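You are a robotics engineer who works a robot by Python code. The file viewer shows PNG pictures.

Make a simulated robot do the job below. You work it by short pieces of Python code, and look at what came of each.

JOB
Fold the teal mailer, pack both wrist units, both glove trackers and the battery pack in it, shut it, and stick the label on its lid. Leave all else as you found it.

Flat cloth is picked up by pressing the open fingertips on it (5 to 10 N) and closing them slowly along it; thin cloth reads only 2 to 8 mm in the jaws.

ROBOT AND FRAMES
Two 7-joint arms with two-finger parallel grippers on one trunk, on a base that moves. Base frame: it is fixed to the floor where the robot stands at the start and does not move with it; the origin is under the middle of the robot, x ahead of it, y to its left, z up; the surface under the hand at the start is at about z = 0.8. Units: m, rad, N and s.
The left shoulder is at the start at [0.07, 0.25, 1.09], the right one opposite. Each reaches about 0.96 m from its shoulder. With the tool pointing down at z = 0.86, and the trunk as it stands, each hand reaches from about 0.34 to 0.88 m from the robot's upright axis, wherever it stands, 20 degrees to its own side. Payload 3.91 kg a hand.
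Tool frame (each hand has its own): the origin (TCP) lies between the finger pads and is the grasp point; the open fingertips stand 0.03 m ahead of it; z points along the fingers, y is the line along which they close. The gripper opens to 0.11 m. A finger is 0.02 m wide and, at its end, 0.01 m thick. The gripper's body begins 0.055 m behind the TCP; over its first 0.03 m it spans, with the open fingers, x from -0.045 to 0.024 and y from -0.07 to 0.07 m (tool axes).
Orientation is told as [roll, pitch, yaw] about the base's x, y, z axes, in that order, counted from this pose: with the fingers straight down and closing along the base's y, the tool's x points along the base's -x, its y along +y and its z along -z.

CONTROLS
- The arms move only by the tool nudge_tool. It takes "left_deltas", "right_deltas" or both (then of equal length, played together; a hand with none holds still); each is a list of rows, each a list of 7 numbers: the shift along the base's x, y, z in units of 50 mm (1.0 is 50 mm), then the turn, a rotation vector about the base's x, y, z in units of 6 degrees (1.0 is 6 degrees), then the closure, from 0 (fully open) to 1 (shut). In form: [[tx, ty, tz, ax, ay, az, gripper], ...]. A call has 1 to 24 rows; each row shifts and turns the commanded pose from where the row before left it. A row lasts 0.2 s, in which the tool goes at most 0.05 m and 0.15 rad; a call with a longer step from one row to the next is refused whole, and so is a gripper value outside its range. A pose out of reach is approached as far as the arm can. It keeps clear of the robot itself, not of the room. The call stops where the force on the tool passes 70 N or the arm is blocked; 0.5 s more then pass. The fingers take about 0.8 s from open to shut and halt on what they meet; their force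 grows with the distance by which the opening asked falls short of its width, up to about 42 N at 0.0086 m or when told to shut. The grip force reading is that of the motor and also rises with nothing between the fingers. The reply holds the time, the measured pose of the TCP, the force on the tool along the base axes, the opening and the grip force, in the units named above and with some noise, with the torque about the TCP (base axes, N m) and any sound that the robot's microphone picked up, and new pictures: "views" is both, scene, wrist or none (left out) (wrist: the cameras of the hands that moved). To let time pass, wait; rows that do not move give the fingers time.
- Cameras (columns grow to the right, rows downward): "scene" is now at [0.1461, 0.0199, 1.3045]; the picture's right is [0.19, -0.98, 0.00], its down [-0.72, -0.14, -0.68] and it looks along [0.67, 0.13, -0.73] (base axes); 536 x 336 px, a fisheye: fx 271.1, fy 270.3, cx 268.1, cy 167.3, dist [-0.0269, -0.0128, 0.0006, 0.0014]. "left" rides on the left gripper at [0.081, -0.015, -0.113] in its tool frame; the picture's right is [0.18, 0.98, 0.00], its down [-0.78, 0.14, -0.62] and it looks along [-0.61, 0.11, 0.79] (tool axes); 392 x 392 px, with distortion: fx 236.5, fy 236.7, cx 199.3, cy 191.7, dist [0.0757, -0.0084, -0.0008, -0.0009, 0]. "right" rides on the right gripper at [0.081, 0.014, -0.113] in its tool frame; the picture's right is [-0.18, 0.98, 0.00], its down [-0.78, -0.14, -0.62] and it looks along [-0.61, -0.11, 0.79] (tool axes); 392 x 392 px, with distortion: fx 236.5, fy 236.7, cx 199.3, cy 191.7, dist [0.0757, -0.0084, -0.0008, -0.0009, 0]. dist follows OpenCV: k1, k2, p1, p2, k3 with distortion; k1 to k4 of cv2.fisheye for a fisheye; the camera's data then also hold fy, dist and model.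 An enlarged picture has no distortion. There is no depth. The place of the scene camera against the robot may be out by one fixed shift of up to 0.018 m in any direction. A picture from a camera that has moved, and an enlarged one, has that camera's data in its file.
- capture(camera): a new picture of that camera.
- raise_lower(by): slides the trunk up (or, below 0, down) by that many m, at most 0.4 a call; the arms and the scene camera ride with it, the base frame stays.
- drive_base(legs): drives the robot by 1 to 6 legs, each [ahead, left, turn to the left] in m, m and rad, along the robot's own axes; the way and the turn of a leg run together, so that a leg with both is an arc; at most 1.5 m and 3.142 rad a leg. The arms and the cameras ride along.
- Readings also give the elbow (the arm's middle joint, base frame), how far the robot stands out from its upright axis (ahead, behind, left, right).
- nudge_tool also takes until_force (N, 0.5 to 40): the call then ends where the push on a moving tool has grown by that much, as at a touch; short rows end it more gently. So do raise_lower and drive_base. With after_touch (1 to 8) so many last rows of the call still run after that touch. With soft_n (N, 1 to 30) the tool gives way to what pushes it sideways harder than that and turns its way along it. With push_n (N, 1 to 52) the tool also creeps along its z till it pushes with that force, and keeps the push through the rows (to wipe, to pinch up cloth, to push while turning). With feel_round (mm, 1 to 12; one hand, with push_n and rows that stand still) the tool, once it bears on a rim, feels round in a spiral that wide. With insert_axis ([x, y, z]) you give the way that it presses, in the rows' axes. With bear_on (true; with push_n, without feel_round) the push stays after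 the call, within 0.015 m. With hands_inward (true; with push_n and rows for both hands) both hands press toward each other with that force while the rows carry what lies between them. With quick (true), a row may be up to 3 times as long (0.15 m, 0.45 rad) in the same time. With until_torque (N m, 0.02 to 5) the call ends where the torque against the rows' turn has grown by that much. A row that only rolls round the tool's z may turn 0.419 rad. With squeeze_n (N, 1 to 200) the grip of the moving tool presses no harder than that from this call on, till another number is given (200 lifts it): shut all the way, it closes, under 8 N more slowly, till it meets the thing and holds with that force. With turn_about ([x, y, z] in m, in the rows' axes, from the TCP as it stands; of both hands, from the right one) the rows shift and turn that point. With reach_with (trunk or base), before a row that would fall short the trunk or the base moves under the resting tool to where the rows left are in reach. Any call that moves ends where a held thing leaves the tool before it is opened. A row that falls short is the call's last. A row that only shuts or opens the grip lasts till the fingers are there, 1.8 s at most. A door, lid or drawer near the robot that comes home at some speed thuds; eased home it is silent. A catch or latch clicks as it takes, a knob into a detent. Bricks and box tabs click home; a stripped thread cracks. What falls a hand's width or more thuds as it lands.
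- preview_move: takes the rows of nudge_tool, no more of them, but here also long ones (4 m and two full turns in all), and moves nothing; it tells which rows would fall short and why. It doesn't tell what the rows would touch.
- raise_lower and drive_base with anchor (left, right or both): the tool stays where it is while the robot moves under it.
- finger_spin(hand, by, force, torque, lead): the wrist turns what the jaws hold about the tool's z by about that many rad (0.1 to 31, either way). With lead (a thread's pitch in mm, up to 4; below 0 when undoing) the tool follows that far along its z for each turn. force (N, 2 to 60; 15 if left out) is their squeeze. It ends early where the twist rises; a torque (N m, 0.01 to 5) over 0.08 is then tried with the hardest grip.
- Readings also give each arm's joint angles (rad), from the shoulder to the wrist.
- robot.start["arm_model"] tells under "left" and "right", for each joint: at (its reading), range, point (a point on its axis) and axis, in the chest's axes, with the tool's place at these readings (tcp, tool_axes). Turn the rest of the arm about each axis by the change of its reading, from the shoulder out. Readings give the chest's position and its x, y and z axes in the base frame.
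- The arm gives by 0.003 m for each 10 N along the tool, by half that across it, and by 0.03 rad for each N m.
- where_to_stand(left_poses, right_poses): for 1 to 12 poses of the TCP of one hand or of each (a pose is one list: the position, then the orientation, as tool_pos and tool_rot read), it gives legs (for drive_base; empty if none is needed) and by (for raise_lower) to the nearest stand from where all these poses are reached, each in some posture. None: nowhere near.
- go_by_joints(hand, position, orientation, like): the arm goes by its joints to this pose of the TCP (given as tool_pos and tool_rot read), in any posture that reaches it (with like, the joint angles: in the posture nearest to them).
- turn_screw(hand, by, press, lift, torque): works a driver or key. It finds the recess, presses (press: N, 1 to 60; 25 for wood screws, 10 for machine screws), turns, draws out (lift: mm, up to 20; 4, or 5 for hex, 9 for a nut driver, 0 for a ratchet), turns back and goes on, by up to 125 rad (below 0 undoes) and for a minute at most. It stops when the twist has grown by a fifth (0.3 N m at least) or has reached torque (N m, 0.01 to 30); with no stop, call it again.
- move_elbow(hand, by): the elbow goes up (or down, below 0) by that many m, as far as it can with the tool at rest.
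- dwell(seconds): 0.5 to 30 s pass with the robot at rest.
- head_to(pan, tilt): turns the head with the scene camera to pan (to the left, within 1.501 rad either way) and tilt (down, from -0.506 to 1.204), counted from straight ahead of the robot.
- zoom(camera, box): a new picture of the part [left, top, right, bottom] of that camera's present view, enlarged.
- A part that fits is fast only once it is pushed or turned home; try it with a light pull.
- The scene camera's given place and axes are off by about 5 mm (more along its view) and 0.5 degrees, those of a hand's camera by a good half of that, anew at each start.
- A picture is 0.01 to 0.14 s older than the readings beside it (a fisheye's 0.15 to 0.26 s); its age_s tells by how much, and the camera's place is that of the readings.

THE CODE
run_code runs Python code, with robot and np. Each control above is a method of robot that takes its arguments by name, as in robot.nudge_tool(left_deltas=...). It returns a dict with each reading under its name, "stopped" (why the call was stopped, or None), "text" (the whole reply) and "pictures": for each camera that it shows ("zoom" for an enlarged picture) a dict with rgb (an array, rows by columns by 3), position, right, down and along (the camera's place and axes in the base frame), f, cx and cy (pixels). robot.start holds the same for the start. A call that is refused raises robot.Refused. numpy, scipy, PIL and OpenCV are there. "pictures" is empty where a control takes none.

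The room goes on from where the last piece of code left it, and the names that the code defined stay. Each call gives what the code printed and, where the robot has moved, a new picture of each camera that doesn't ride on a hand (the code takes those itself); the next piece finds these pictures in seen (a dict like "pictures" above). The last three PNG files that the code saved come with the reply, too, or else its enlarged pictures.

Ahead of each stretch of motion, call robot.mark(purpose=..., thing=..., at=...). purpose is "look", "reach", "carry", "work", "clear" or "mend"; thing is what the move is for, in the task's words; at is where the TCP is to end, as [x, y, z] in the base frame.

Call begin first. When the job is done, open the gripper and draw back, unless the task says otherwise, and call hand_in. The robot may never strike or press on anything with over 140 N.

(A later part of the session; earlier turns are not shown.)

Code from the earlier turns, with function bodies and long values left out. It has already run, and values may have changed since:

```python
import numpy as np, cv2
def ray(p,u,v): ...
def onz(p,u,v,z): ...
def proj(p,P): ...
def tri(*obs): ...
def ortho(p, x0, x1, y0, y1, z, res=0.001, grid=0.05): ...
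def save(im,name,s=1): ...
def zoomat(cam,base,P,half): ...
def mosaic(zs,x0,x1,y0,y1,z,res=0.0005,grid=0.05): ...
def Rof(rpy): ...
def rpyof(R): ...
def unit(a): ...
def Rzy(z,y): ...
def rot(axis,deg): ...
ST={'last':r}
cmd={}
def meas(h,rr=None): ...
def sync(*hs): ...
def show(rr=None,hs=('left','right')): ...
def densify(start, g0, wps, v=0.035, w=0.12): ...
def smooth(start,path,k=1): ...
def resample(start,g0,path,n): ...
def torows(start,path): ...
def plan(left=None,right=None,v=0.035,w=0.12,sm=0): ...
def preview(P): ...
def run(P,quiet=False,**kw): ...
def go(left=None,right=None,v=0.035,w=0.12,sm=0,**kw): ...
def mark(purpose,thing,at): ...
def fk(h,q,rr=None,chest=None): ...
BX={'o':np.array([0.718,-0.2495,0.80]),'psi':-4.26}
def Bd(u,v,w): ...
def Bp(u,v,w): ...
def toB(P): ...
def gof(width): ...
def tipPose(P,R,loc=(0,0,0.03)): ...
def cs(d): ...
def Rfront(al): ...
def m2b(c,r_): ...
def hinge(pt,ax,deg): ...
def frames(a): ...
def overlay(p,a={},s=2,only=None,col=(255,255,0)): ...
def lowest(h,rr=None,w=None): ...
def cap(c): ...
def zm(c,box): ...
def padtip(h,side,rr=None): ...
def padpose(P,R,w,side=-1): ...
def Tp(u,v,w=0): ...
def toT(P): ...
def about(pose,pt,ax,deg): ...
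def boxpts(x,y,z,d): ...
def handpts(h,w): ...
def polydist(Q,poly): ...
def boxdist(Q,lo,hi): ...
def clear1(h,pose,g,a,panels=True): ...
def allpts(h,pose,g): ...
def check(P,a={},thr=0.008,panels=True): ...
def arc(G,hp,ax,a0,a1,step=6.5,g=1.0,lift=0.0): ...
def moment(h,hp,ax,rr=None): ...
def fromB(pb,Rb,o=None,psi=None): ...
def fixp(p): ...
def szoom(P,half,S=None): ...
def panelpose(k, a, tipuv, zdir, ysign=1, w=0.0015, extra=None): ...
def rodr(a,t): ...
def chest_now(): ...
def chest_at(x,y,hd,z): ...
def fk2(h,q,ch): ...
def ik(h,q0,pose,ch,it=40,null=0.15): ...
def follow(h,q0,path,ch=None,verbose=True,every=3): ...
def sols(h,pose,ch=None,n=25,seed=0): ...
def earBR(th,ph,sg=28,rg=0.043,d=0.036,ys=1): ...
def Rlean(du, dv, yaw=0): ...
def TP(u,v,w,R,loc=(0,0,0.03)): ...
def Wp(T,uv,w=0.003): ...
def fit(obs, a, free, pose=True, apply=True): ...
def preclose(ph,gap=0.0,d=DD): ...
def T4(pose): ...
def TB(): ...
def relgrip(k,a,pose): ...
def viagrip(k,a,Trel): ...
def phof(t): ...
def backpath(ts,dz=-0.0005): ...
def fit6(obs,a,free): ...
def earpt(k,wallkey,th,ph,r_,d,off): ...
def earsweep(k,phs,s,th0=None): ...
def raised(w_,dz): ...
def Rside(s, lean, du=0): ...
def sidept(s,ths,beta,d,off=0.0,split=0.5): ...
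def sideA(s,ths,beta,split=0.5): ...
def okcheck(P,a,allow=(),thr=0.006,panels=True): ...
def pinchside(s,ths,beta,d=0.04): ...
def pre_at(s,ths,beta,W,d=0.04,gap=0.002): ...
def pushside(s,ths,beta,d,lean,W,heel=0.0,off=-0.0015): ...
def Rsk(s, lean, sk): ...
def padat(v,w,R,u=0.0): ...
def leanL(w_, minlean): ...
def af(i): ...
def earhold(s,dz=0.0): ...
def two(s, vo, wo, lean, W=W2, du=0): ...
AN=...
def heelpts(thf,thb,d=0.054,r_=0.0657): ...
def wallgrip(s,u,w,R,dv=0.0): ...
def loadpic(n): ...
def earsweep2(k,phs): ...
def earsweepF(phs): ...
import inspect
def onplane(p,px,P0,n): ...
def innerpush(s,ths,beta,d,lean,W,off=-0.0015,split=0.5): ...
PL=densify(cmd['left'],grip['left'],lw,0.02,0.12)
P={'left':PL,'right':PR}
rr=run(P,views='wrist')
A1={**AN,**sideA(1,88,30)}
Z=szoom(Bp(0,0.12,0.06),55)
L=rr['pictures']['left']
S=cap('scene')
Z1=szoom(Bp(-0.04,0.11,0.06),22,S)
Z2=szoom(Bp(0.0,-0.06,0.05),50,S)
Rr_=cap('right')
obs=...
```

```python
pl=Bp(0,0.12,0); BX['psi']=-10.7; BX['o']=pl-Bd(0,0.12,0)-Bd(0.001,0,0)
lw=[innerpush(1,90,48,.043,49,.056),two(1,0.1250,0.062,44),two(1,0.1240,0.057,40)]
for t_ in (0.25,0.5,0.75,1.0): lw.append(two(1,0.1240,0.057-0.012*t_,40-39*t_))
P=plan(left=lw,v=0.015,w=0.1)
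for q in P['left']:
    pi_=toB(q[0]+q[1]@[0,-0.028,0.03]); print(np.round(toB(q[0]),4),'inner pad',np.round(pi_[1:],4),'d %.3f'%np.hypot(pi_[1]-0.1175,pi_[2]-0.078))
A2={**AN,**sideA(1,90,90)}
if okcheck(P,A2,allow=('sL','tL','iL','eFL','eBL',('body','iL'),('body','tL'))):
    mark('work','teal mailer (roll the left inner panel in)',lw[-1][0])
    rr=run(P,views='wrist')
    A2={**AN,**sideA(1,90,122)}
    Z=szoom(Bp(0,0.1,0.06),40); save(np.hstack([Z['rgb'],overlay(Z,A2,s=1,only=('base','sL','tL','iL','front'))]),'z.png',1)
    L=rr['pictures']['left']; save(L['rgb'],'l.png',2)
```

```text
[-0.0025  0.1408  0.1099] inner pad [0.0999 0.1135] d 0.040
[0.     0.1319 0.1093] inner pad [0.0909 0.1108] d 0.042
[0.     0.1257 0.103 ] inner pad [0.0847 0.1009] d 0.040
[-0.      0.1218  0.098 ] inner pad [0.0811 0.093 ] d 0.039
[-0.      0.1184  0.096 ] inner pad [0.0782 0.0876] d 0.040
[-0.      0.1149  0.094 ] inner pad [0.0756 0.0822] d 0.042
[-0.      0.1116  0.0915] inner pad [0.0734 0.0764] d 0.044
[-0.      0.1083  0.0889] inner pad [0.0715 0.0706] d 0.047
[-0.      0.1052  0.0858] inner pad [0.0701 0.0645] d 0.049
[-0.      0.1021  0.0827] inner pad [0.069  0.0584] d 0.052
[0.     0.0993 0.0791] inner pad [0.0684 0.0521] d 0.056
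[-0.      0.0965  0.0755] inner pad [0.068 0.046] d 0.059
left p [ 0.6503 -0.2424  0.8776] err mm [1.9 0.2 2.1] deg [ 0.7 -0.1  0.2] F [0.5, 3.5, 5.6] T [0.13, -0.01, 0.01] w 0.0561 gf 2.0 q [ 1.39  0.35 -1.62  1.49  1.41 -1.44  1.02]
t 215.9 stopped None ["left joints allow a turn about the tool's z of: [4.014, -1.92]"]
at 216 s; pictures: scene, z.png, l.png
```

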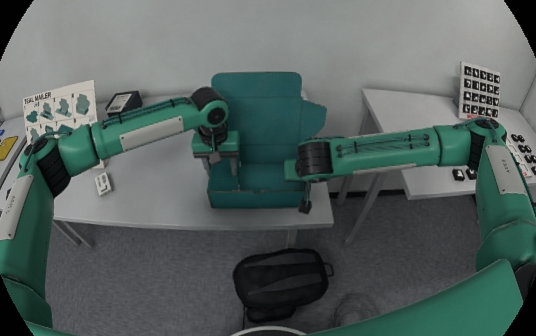

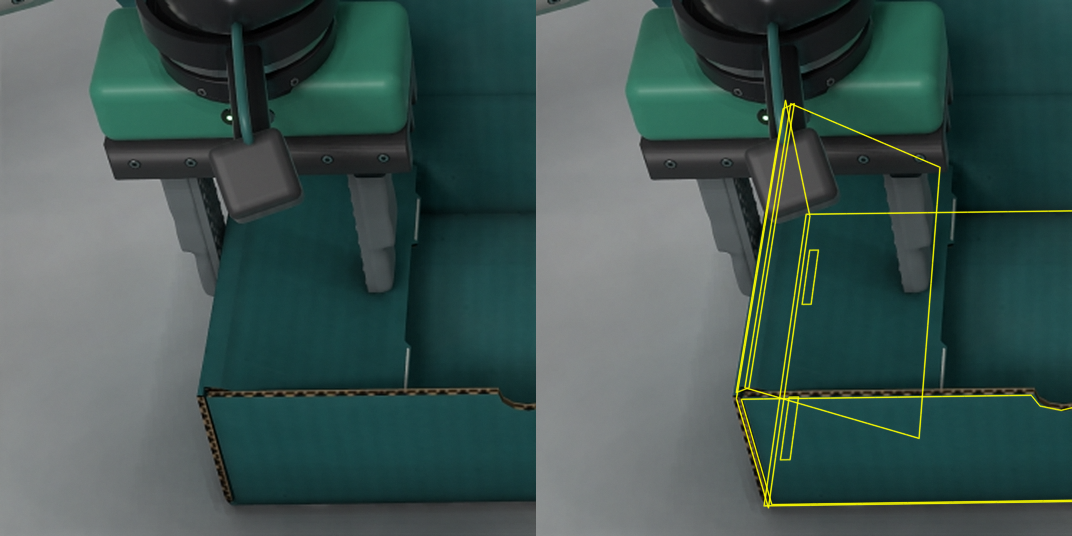

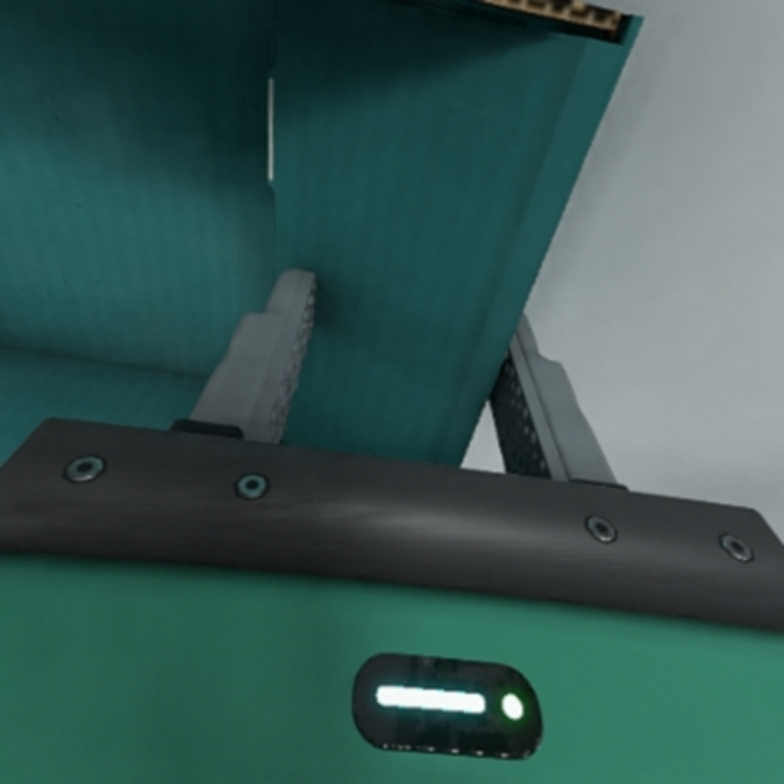

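```python
VO=0.1247
lw=[two(1,VO,wo,1,W) for W,wo in ((0.049,0.037),(0.039,0.029),(0.028,0.024),(0.019,0.021))]
P=plan(left=lw,v=0.02,w=0.1)
print(len(P['left']))
if okcheck(P,A2,allow=('sL','tL','iL','eFL','eBL',('body','iL'),('body','tL'),('body','sL'),('body','eFL'),('body','eBL'))):
    mark('work','teal mailer (roll the left inner panel in)',lw[-1][0])
    rr=run(P,views='wrist')
    A2={**AN,**sideA(1,90,168)}
    Z=szoom(Bp(0,0.1,0.05),40); save(np.hstack([Z['rgb'],overlay(Z,A2,s=1,only=('base','sL','tL','iL','front'))]),'z.png',1)
    L=rr['pictures']['left']; save(L['rgb'],'l.png',2)
```

```text
4
left p [ 0.6534 -0.2272  0.8614] err mm [ 1.4 -3.5 10.2] deg [-0.3 -0.3  0. ] F [0.0, 0.8, 20.8] T [-0.06, 0.13, -0.07] w 0.0228 gf 17.0 q [ 1.36  0.39 -1.62  1.49  1.39 -1.41  0.99]
t 217.1 stopped None ["left joints allow a turn about the tool's z of: [4.014, -2.094]"]
at 217 s; pictures: scene, z.png, l.png
```

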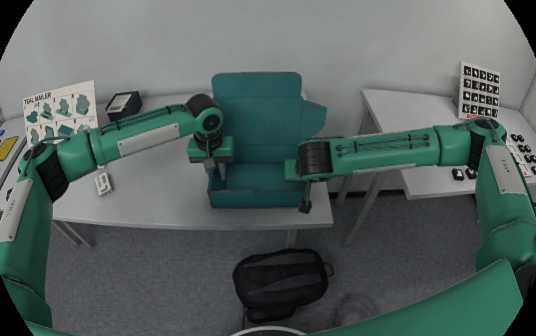

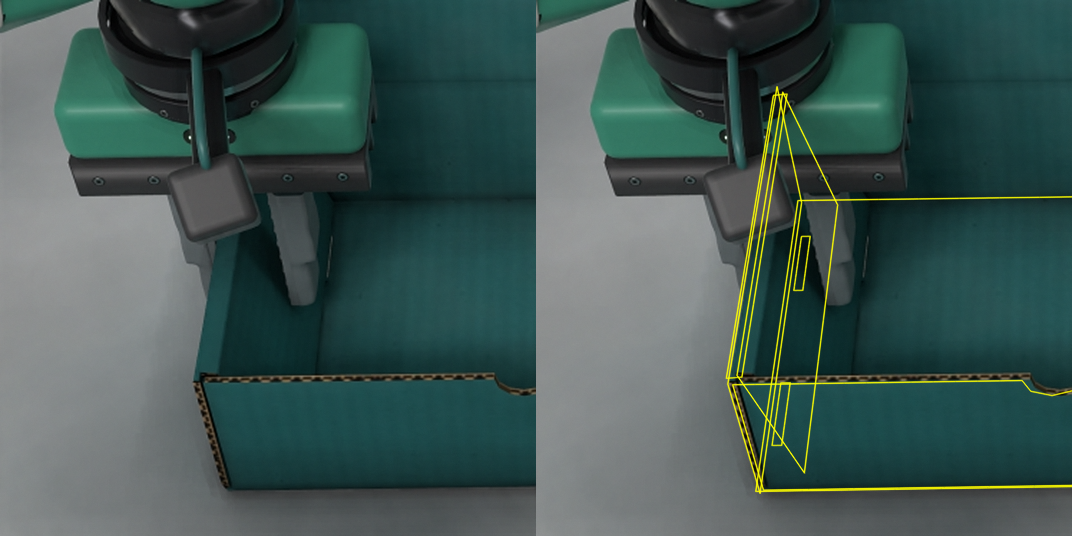

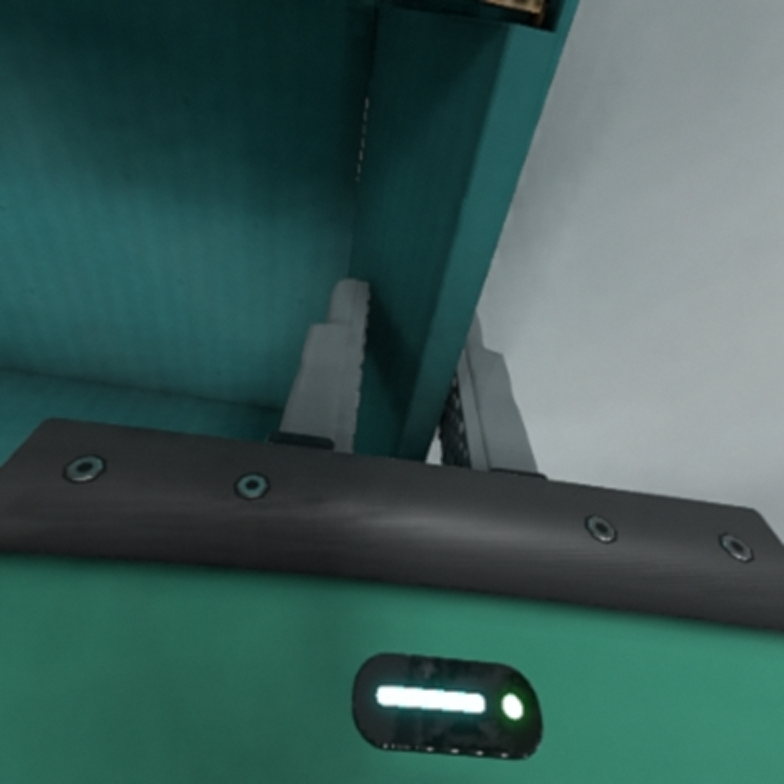

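```python
print('inner pad',np.round(toB(padtip('left',-1)),4),'outer pad',np.round(toB(padtip('left',1)),4))
a=zm('left',[150,0,290,140]); b=szoom(Bp(0.02,0.1,0.01),14)
def gam(im,g=0.6): return (255*(im/255.)**g).astype(np.uint8)
save(gam(a['rgb']),'a.png',2); save(gam(b['rgb']),'b.png',2)
```

```text
inner pad [0.0022 0.1005 0.0316] outer pad [0.0022 0.1233 0.0312]
at 217 s; pictures: a.png, b.png
```

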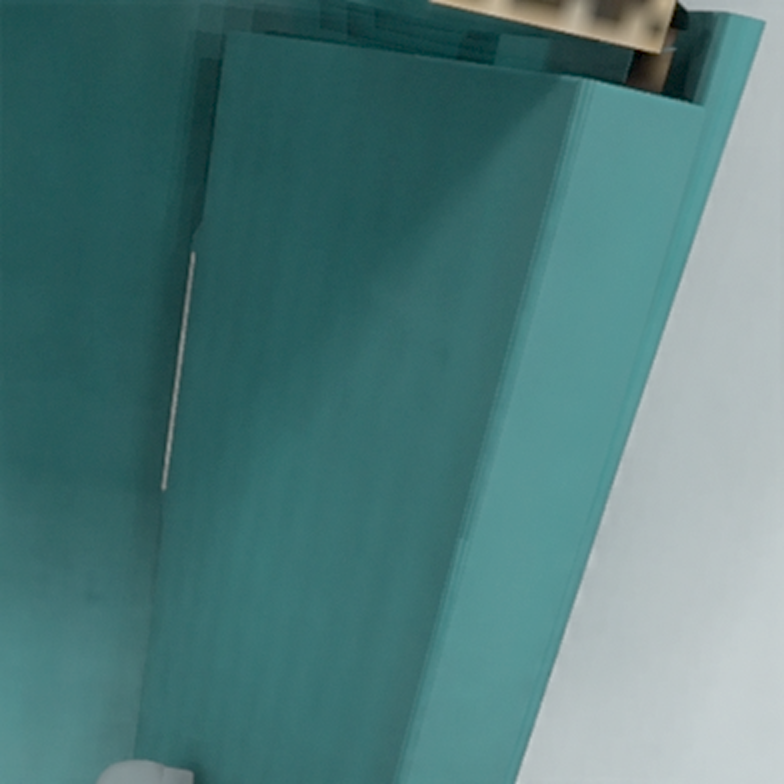

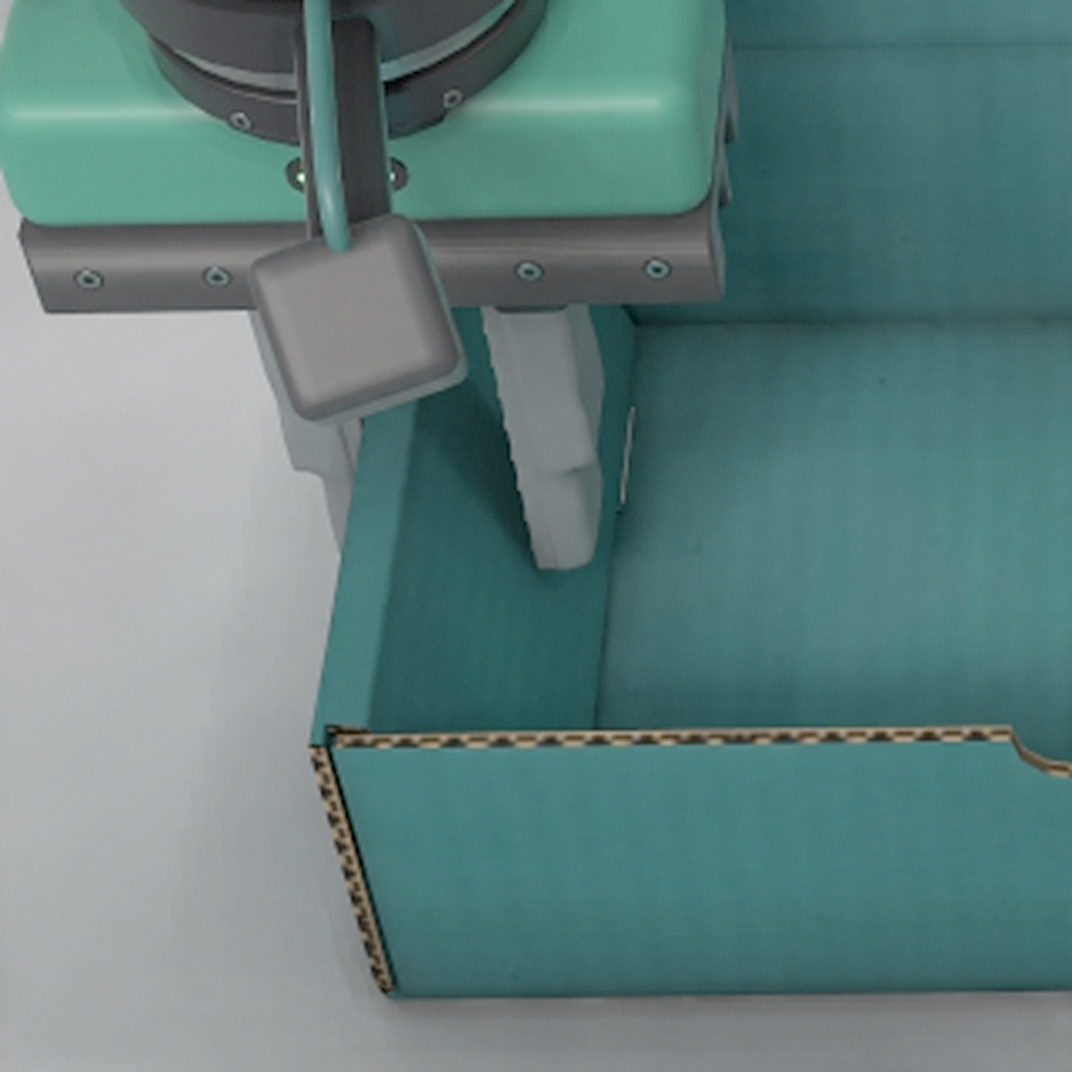

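```python
Rt=Rsk(1,0,30)
def outerpad(R,u,w,W,vo=0.1243): return TP(u,vo,w,R,(0,W/2,0.03))+(gof(W),)
lw=[two(1,0.1243,0.032,1,0.028),outerpad(Rt,0.008,0.030,0.028)]
P=plan(left=lw,v=0.02,w=0.11)
AL=('sL','tL','iL','eFL','eBL',('body','iL'),('body','tL'),('body','sL'),('body','eFL'),('body','eBL'))
A2={**AN,**sideA(1,90,162)}
if okcheck(P,A2,allow=AL,thr=0.003):
    mark('work','teal mailer (lock the left side)',wallgrip(1,0.008,0.030,Rt)[0])
    rr=run(P)
    print('inner pad',np.round(toB(padtip('left',-1)),4),'outer pad',np.round(toB(padtip('left',1)),4))
    if abs(rr['left_ft_force'][2])<8:
        g_=wallgrip(1,0.008,0.030,Rt,-0.0005)
        mid=(cmd['left'][0]*0.7+g_[0]*0.3,Rt,1.0)
        rr=run({'left':[mid,(g_[0],Rt,1.0),(g_[0],Rt,1.0),(g_[0],Rt,1.0)]},squeeze_n=14,views='wrist')
        print('inner pad',np.round(toB(padtip('left',-1)),4),'outer pad',np.round(toB(padtip('left',1)),4))
        save(rr['pictures']['left']['rgb'],'l.png',2)
    b=szoom(Bp(0.0,0.1,0.04),30); save(gam(b['rgb']),'b.png',2)
```

```text
left p [ 0.6454 -0.2288  0.8569] err mm [ 1.3 -1.   0.9] deg [ 0.  -0.   0.2] F [2.0, 4.2, 4.5] T [0.04, 0.06, -0.08] w 0.0286 gf 3.4 q [ 1.35  0.48 -1.73  1.82  0.78 -1.23  1.39]
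t 218.8 stopped None ["left joints allow a turn about the tool's z of: [4.887, -2.793]"]
inner pad [0.0095 0.0953 0.0309] outer pad [0.0094 0.1239 0.0309]
left p [ 0.6445 -0.2221  0.8552] err mm [-1.3 -3.1 -0.8] deg [-0.7  0.   0.1] F [-2.0, -5.5, 4.0] T [-0.43, 0.3, -0.21] w 0.0245 gf 10.8 q [ 1.34  0.5  -1.73  1.83  0.78 -1.22  1.39]
t 220.0 stopped None ["left joints allow a turn about the tool's z of: [4.887, -2.793]"]
inner pad [0.0074 0.1034 0.0294] outer pad [0.0073 0.1279 0.0291]
at 220 s; pictures: scene, l.png, b.png
```

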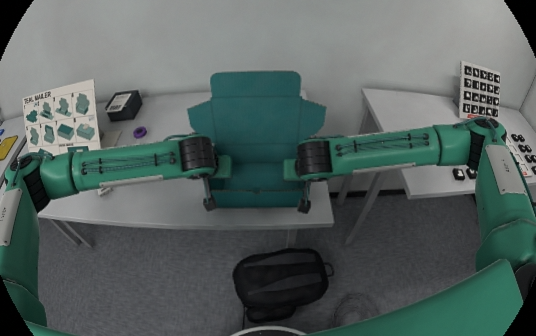

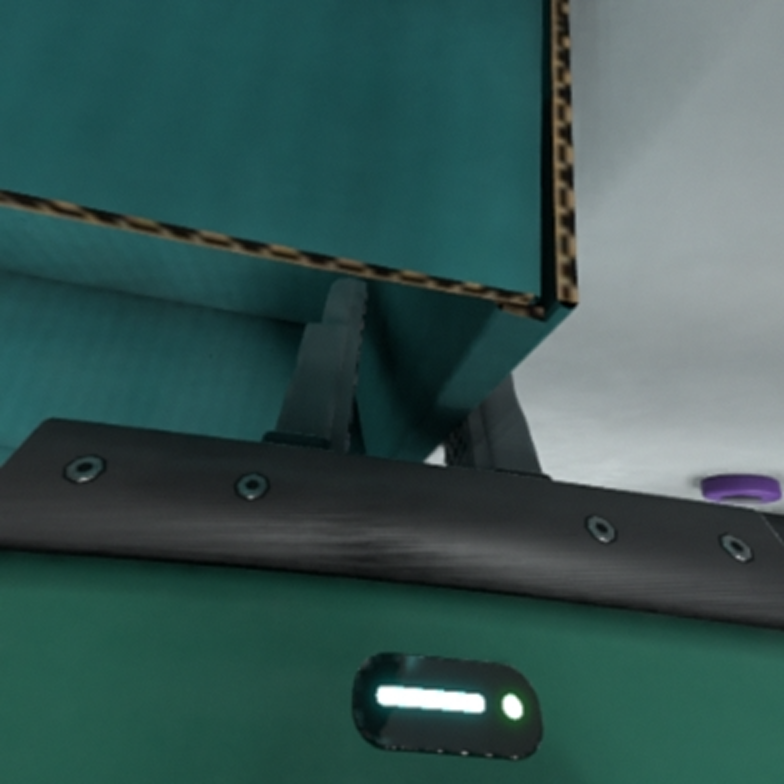

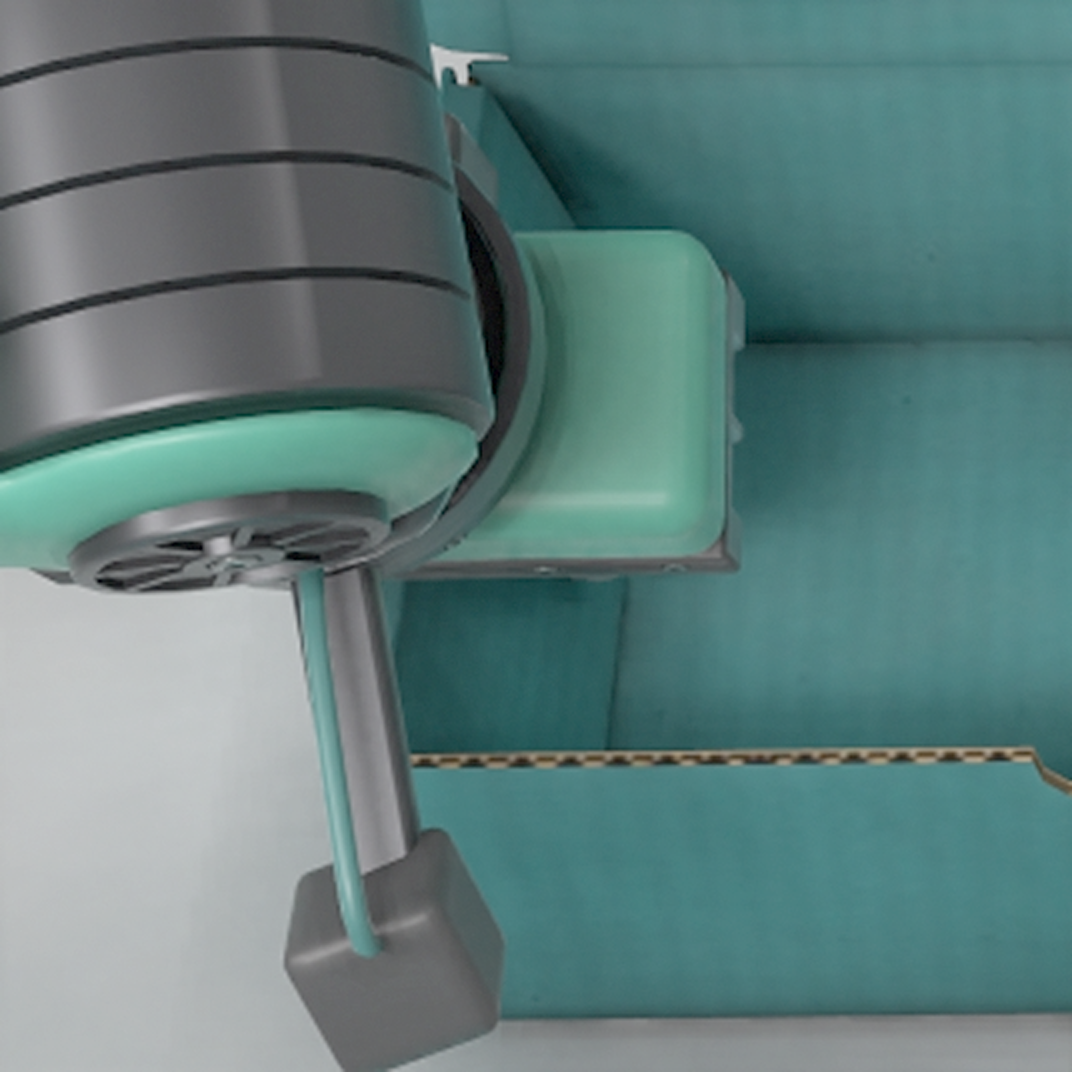

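```python
a=zm('left',[225,110,305,190]); save(gam(a['rgb']),'a.png',2)
a2=zm('left',[150,90,310,250]); save(gam(a2['rgb']),'a2.png',2)
Rr_=cap('right'); r2=zm('right',[115,150,195,230]); save(gam(r2['rgb']),'r2.png',2)
show()
```

```text
left p [ 0.6445 -0.2221  0.8552] err mm [-1.3 -3.1 -0.8] deg [-0.7  0.   0.1] F [-2.0, -5.5, 4.0] T [-0.43, 0.3, -0.21] w 0.0245 gf 10.8 q [ 1.34  0.5  -1.73  1.83  0.78 -1.22  1.39]
right p [ 0.603  -0.4518  0.8438] err mm [3.  1.7 3.8] deg [ 0.1 -0.2 -0.4] F [1.9, 4.0, 9.0] T [-0.2, -0.57, -0.22] w 0.0089 gf 42.0 q [ 1.37  0.71 -1.82  1.98  0.71 -1.26  1.62]
t 220.0 stopped None ["left joints allow a turn about the tool's z of: [4.887, -2.793]"]
at 220 s; pictures: a.png, a2.png, r2.png
```

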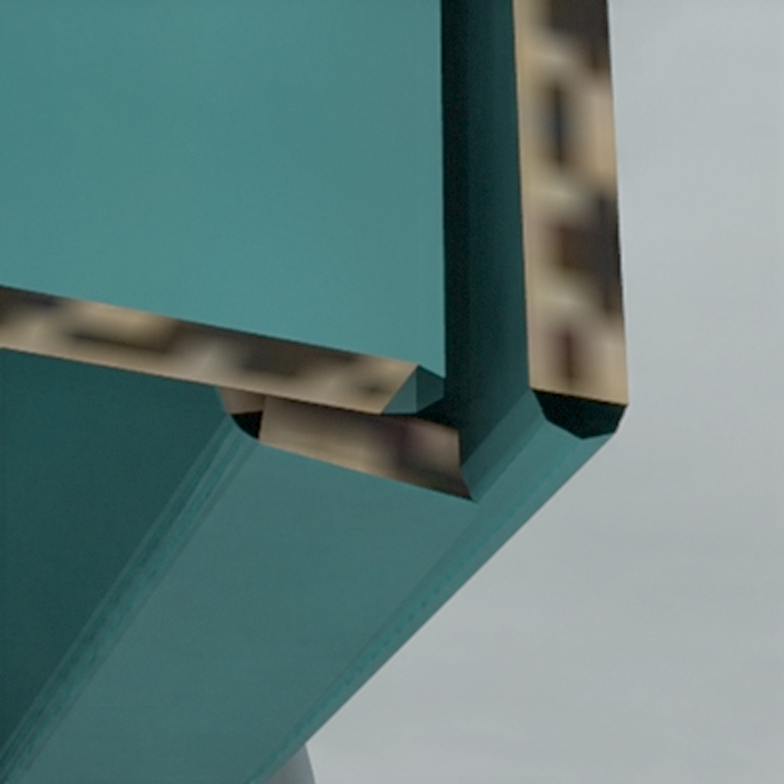

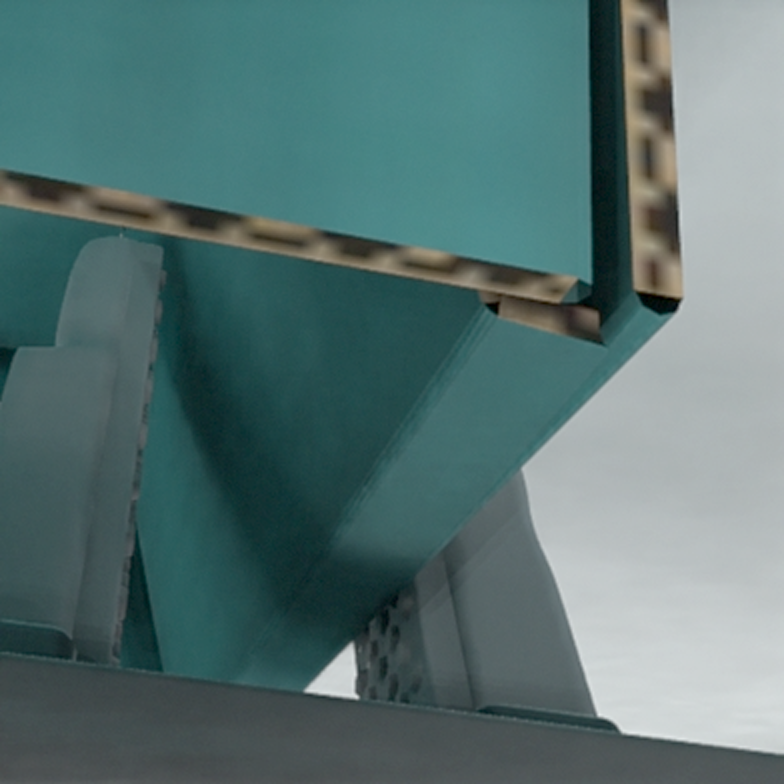

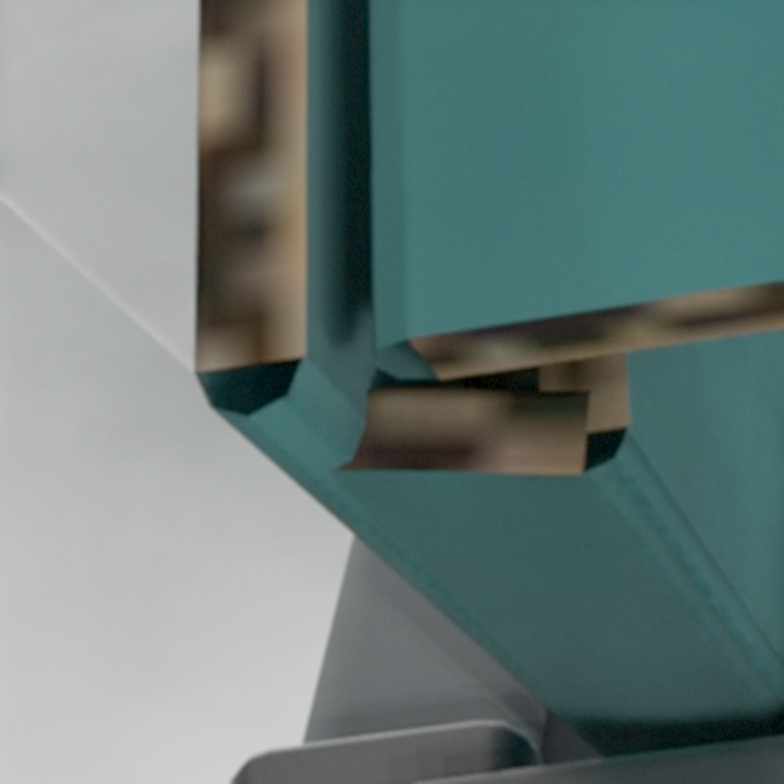

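```python
q=(cmd['left'][0],cmd['left'][1],1.0)
rr=run({'left':[q,q,q]},squeeze_n=30,views='wrist')
print('inner pad',np.round(toB(padtip('left',-1)),4),'outer pad',np.round(toB(padtip('left',1)),4))
a2=zm('left',[150,90,310,250]); save(gam(a2['rgb']),'a2.png',1)
b=szoom(Bp(0.0,0.1,0.04),30); save(gam(b['rgb']),'b.png',1)
```

```text
left p [ 0.6448 -0.2206  0.8571] err mm [-1.  -1.6  1.1] deg [-1.2  0.   0. ] F [-1.3, -1.8, 4.3] T [-0.69, 0.12, -0.21] w 0.0208 gf 23.0 q [ 1.34  0.51 -1.72  1.83  0.78 -1.21  1.39]
t 221.0 stopped None ["left joints allow a turn about the tool's z of: [4.887, -2.793]"]
inner pad [0.0074 0.1065 0.0314] outer pad [0.0074 0.1273 0.031 ]
at 221 s; pictures: scene, a2.png, b.png
```

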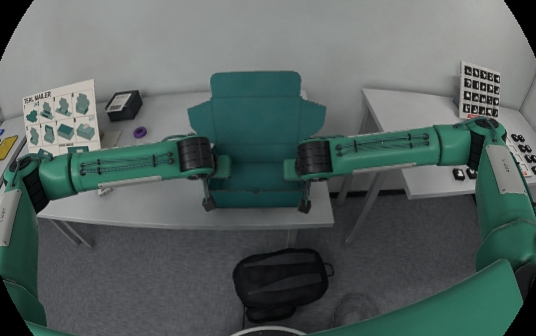

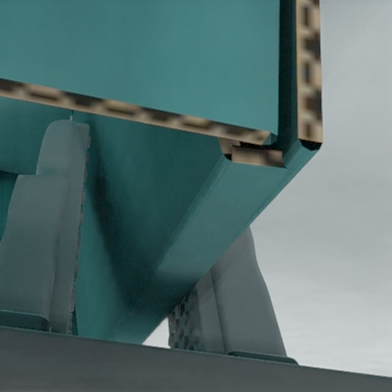

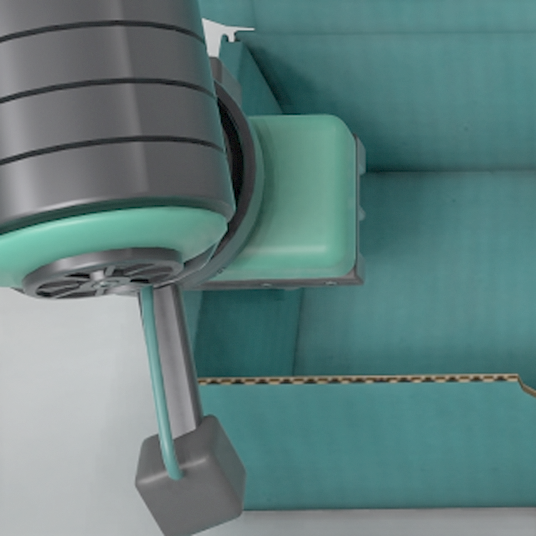

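```python
rr=run({'left':[q,q,q]},squeeze_n=200,views='wrist')
print('inner pad',np.round(toB(padtip('left',-1)),4),'outer pad',np.round(toB(padtip('left',1)),4))
a2=zm('left',[150,90,310,250]); save(gam(a2['rgb']),'a2.png',1)
b=szoom(Bp(0.0,0.1,0.04),30); save(gam(b['rgb']),'b.png',1)
```

```text
left p [ 0.6482 -0.2167  0.8589] err mm [2.4 2.3 2.9] deg [-0.4 -0.2 -0. ] F [-2.6, 5.8, 9.2] T [-0.24, -0.15, 0.03] w 0.009 gf 39.2 q [ 1.35  0.51 -1.73  1.83  0.78 -1.22  1.38]
t 222.1 stopped None ["left joints allow a turn about the tool's z of: [4.887, -2.793]"]
inner pad [0.0101 0.1172 0.033 ] outer pad [0.0101 0.1262 0.033 ]
at 222 s; pictures: scene, a2.png, b.png
```

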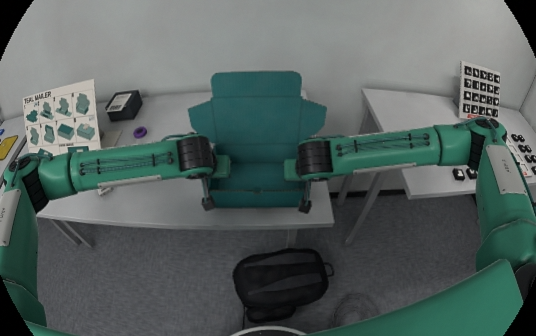

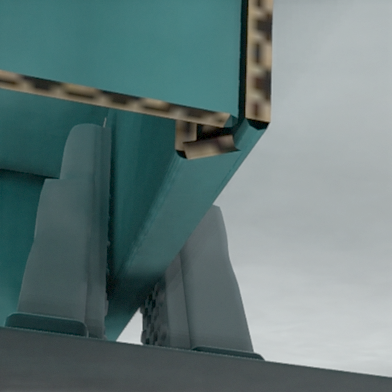

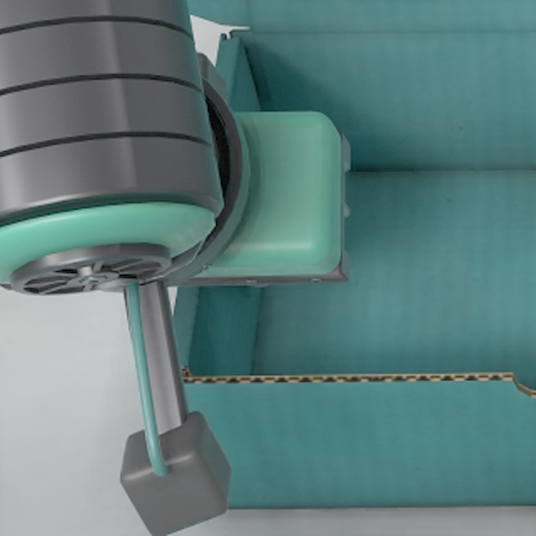

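```python
lw=[wallgrip(1,0.009,w_,Rt,0.0015)+(1.0,) for w_ in (0.030,0.022,0.014,0.009,0.005)]
mark('work','teal mailer (press the left tabs home)',wallgrip(1,0.009,0.018,Rt,0.0015)[0])
rr=run({'left':lw},squeeze_n=8,until_force=28,views='wrist')
print('inner pad',np.round(toB(padtip('left',-1)),4),'outer pad',np.round(toB(padtip('left',1)),4))
show()
a2=zm('left',[150,90,310,250]); save(gam(a2['rgb']),'a2.png',1)
b=szoom(Bp(0.0,0.1,0.04),30); save(gam(b['rgb']),'b.png',1)
```

```text
left p [ 0.6502 -0.2183  0.8521] err mm [0. 0. 0.] deg [0. 0. 0.] F [0.4, -0.2, 0.3] T [0.52, 0.03, 0.14] w 0.0103 gf 8.8 q [ 1.34  0.5  -1.72  1.82  0.77 -1.24  1.37]
t 223.7 stopped stopped in row 5 (left hand): the force on the tool changed by as much as was asked; the commanded pose now lies on the row's line, as far along as the tool got ["left joints allow a turn about the tool's z of: [4.887, -2.793]", 'heard: click, click', "stopped in row 5 (left hand): the force on the tool changed by as much as was asked; the commanded pose now lies on the row's line, as far along as the tool got"]
inner pad [0.0122 0.1161 0.026 ] outer pad [0.0122 0.1264 0.0262]
left p [ 0.6502 -0.2183  0.8521] err mm [0. 0. 0.] deg [0. 0. 0.] F [0.4, -0.2, 0.3] T [0.52, 0.03, 0.14] w 0.0103 gf 8.8 q [ 1.34  0.5  -1.72  1.82  0.77 -1.24  1.37]
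right p [ 0.6036 -0.4545  0.8442] err mm [ 3.6 -1.   4.2] deg [ 1.4 -0.5 -0.5] F [-0.7, 1.6, 4.3] T [0.66, -0.27, 0.21] w 0.0089 gf 42.0 q [ 1.37  0.73 -1.82  1.98  0.71 -1.24  1.62]
t 223.7 stopped stopped in row 5 (left hand): the force on the tool changed by as much as was asked; the commanded pose now lies on the row's line, as far along as the tool got ["left joints allow a turn about the tool's z of: [4.887, -2.793]", 'heard: click, click', "stopped in row 5 (left hand): the force on the tool changed by as much as was asked; the commanded pose now lies on the row's line, as far along as the tool got"]
at 224 s; pictures: scene, a2.png, b.png
```

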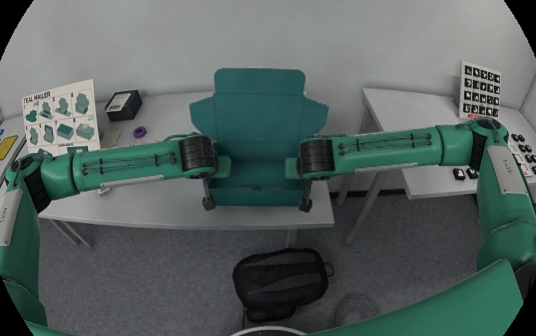

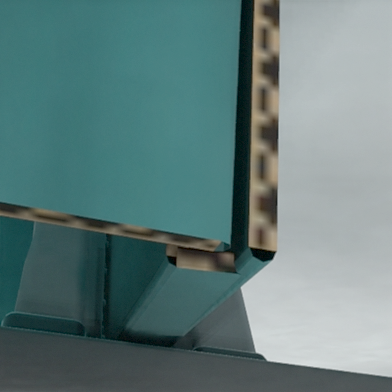

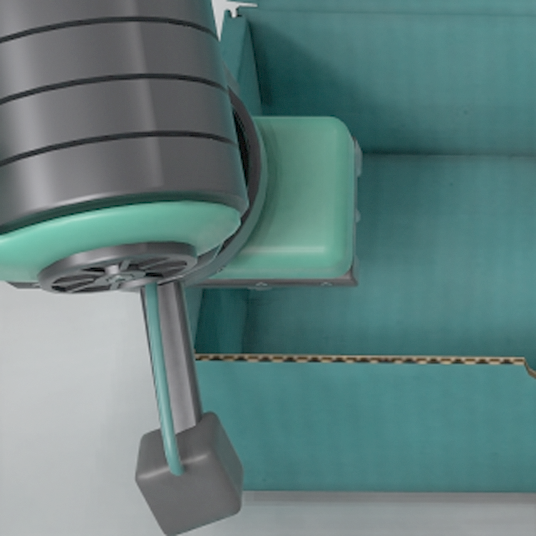

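```python
AN.update({'sL':90,'tL':90.,'iL':90.,'eFL':90,'eBL':90,'back':89})
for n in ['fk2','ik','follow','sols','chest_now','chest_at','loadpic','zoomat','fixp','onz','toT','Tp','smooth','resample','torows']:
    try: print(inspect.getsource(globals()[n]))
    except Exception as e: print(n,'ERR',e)
am=robot.start['arm_model']['left']
print(am)
print(ST['last']['text'])
import os,glob
print(os.getcwd(), len(os.listdir('.')), sorted(os.listdir('.'))[:80])
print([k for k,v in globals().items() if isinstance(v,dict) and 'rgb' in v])
```

```text
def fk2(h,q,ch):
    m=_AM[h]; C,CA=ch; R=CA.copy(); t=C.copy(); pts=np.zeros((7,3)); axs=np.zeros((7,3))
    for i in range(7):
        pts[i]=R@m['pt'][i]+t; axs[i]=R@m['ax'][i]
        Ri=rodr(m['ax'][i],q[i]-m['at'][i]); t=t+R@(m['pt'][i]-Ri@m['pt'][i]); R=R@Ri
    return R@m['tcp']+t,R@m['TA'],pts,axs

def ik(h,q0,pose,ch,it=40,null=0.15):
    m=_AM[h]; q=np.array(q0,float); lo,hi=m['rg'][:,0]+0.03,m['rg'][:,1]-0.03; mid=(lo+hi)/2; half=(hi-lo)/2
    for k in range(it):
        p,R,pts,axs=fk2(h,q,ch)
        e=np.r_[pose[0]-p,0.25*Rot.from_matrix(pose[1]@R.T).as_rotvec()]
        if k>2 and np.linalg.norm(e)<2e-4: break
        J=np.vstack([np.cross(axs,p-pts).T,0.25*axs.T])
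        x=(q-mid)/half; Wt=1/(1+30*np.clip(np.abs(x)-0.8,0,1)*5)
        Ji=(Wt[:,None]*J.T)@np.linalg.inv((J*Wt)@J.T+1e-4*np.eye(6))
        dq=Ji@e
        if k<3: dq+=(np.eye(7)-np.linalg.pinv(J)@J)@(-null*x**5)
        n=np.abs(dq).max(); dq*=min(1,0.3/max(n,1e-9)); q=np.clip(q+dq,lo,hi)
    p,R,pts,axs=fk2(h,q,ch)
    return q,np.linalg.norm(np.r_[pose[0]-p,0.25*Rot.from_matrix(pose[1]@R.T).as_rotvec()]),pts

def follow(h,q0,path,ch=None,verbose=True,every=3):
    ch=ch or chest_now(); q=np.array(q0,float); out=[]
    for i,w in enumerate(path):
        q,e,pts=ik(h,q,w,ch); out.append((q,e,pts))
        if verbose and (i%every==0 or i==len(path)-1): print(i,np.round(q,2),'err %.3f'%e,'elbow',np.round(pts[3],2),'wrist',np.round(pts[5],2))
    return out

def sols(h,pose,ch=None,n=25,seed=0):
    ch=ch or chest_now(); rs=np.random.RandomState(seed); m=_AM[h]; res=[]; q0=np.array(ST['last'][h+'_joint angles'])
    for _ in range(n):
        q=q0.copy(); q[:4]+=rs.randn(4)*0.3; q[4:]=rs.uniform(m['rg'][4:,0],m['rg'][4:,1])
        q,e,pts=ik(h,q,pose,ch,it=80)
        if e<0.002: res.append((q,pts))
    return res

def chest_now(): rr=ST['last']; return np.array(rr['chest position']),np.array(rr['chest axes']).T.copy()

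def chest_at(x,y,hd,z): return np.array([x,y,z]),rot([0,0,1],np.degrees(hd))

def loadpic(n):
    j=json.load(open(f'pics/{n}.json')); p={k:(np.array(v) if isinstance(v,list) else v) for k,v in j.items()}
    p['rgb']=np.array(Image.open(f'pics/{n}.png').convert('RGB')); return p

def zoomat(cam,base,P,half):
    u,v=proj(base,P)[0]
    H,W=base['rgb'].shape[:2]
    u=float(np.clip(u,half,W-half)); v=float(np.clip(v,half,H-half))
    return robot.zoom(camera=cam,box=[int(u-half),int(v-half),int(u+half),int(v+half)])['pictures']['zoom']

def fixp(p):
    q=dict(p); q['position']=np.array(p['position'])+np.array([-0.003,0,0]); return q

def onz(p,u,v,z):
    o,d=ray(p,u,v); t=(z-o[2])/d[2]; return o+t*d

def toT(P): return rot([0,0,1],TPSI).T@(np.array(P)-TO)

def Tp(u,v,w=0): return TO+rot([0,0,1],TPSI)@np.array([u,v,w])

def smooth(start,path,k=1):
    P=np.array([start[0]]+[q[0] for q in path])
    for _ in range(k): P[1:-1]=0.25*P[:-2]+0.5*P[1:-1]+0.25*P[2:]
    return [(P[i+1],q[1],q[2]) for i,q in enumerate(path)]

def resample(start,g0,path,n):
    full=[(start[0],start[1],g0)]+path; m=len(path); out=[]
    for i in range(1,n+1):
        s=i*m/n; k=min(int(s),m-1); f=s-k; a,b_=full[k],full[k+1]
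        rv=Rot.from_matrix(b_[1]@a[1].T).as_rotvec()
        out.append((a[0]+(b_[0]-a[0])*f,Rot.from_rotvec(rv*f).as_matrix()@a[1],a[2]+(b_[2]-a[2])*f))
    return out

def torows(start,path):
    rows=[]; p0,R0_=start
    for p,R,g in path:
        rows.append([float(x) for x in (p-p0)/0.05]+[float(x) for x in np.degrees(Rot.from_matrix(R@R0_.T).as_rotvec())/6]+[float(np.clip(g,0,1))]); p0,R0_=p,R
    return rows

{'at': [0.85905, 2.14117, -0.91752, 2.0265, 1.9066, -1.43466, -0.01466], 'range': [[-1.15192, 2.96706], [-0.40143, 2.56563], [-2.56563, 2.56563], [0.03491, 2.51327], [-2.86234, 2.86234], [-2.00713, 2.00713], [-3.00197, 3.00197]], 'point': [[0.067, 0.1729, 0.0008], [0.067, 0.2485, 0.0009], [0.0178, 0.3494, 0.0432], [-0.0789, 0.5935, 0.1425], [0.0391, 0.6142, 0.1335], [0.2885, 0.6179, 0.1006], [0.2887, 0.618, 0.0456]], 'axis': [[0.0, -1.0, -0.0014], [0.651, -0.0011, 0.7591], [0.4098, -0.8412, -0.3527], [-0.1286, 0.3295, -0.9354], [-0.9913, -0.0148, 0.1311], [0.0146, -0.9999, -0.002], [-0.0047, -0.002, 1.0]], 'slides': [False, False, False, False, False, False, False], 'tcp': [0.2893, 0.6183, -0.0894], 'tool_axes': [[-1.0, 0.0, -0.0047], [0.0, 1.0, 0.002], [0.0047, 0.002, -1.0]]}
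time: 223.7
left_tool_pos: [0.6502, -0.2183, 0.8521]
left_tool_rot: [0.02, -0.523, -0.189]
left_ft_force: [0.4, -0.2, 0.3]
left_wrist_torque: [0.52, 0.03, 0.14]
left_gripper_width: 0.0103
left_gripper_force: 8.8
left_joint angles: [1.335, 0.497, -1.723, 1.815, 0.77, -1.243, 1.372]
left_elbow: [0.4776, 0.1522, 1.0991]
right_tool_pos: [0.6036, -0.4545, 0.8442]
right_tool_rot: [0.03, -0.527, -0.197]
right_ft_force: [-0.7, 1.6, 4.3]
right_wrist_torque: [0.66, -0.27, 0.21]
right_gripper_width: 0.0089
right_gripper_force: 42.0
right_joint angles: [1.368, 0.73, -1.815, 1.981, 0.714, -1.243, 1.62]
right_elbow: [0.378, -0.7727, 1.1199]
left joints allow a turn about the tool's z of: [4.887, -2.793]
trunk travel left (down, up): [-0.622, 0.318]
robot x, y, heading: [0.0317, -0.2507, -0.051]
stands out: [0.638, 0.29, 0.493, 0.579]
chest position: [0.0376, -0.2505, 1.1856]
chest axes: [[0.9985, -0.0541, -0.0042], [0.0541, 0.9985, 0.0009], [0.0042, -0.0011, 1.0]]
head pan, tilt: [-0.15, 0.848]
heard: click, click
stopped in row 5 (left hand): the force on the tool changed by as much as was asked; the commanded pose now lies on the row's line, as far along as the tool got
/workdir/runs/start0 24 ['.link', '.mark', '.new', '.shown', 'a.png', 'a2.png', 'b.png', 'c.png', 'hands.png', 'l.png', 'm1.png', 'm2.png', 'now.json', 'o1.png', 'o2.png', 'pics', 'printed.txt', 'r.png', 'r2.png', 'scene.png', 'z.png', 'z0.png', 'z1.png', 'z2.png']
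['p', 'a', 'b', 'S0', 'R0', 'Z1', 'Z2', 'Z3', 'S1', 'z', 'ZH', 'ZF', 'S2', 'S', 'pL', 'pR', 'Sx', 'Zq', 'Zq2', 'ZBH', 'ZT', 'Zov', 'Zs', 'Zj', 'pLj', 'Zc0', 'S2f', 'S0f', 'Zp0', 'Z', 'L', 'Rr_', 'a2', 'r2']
at 224 s; pictures: none, as the robot has not moved
```

```python
fs=sorted(glob.glob('pics/*.png')); print(len(fs), fs[:6], fs[-4:])
hits=[]
for f in fs:
    n=os.path.basename(f)[:-4]
    try: p_=loadpic(n)
    except Exception as e: continue
    if 'position' not in p_: continue
    hsv=cv2.cvtColor(p_['rgb'],cv2.COLOR_RGB2HSV)
    m=((hsv[...,0]>=6)&(hsv[...,0]<=18)&(hsv[...,1]>170)&(hsv[...,2]>110)).astype(np.uint8)
    k,lab,st,cen=cv2.connectedComponentsWithStats(m)
    for i in range(1,k):
        if st[i,4]>=6:
            X=onz(p_,cen[i][0],cen[i][1],0.812)
            o,d=ray(p_,*cen[i])
            if d[2]<0 and 0.8<X[0]<1.5 and 0.1<X[1]<1.0: hits.append((n,st[i,4],np.round(cen[i],1),np.round(X,3),np.round(p_['position'],2)))
for h_ in hits: print(h_)
```

```text
333 ['pics/000_left.png', 'pics/000_right.png', 'pics/000_scene.png', 'pics/001_scene.png', 'pics/002_zoom.png', 'pics/003_zoom.png'] ['pics/378_zoom.png', 'pics/379_scene.png', 'pics/380_zoom.png', 'pics/381_scene.png']
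at 224 s; pictures: none, as the robot has not moved
```

```python
cands=[]
X0=np.array([1.1,0.55,0.81])
for f in fs:
    n=os.path.basename(f)[:-4]
    if 'scene' in n: continue
    try: p_=loadpic(n)
    except Exception as e: continue
    if 'position' not in p_: continue
    d=X0-p_['position']; c=d@p_['along']/np.linalg.norm(d)
    if c<0.7 or p_['position'][2]>1.28: continue
    u,v=proj(p_,X0)[0]; H,W=p_['rgb'].shape[:2]
    if 0<=u<W and 0<=v<H: cands.append(n); print(n,np.round(p_['position'],2),round(u),round(v),'f',round(float(p_['f'])))
ims=[cv2.resize(loadpic(n)['rgb'],(392,392)) for n in cands[:12]]
while len(ims)%4: ims.append(np.zeros((392,392,3),np.uint8))
save(np.vstack([np.hstack(ims[i:i+4]) for i in range(0,len(ims),4)]),'m1.png',1)
```

```text
000_left [0.21 0.61 1.11] 131 350 f 236
010_left [0.21 0.61 1.11] 131 350 f 236
139_right [ 0.63 -0.73  0.88] 334 127 f 236
142_zoom [ 0.63 -0.73  0.88] 173 118 f 1055
144_right [ 0.64 -0.68  0.9 ] 326 130 f 236
159_right [ 0.58 -0.69  0.85] 224 128 f 236
163_right [ 0.63 -0.69  0.89] 84 89 f 236
168_right [ 0.61 -0.7   0.82] 174 119 f 236
181_right [ 0.61 -0.67  0.84] 195 142 f 236
195_right [ 0.48 -0.73  0.89] 357 71 f 236
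260_right [ 0.49 -0.65  0.95] 329 84 f 236
at 224 s; pictures: m1.png
```

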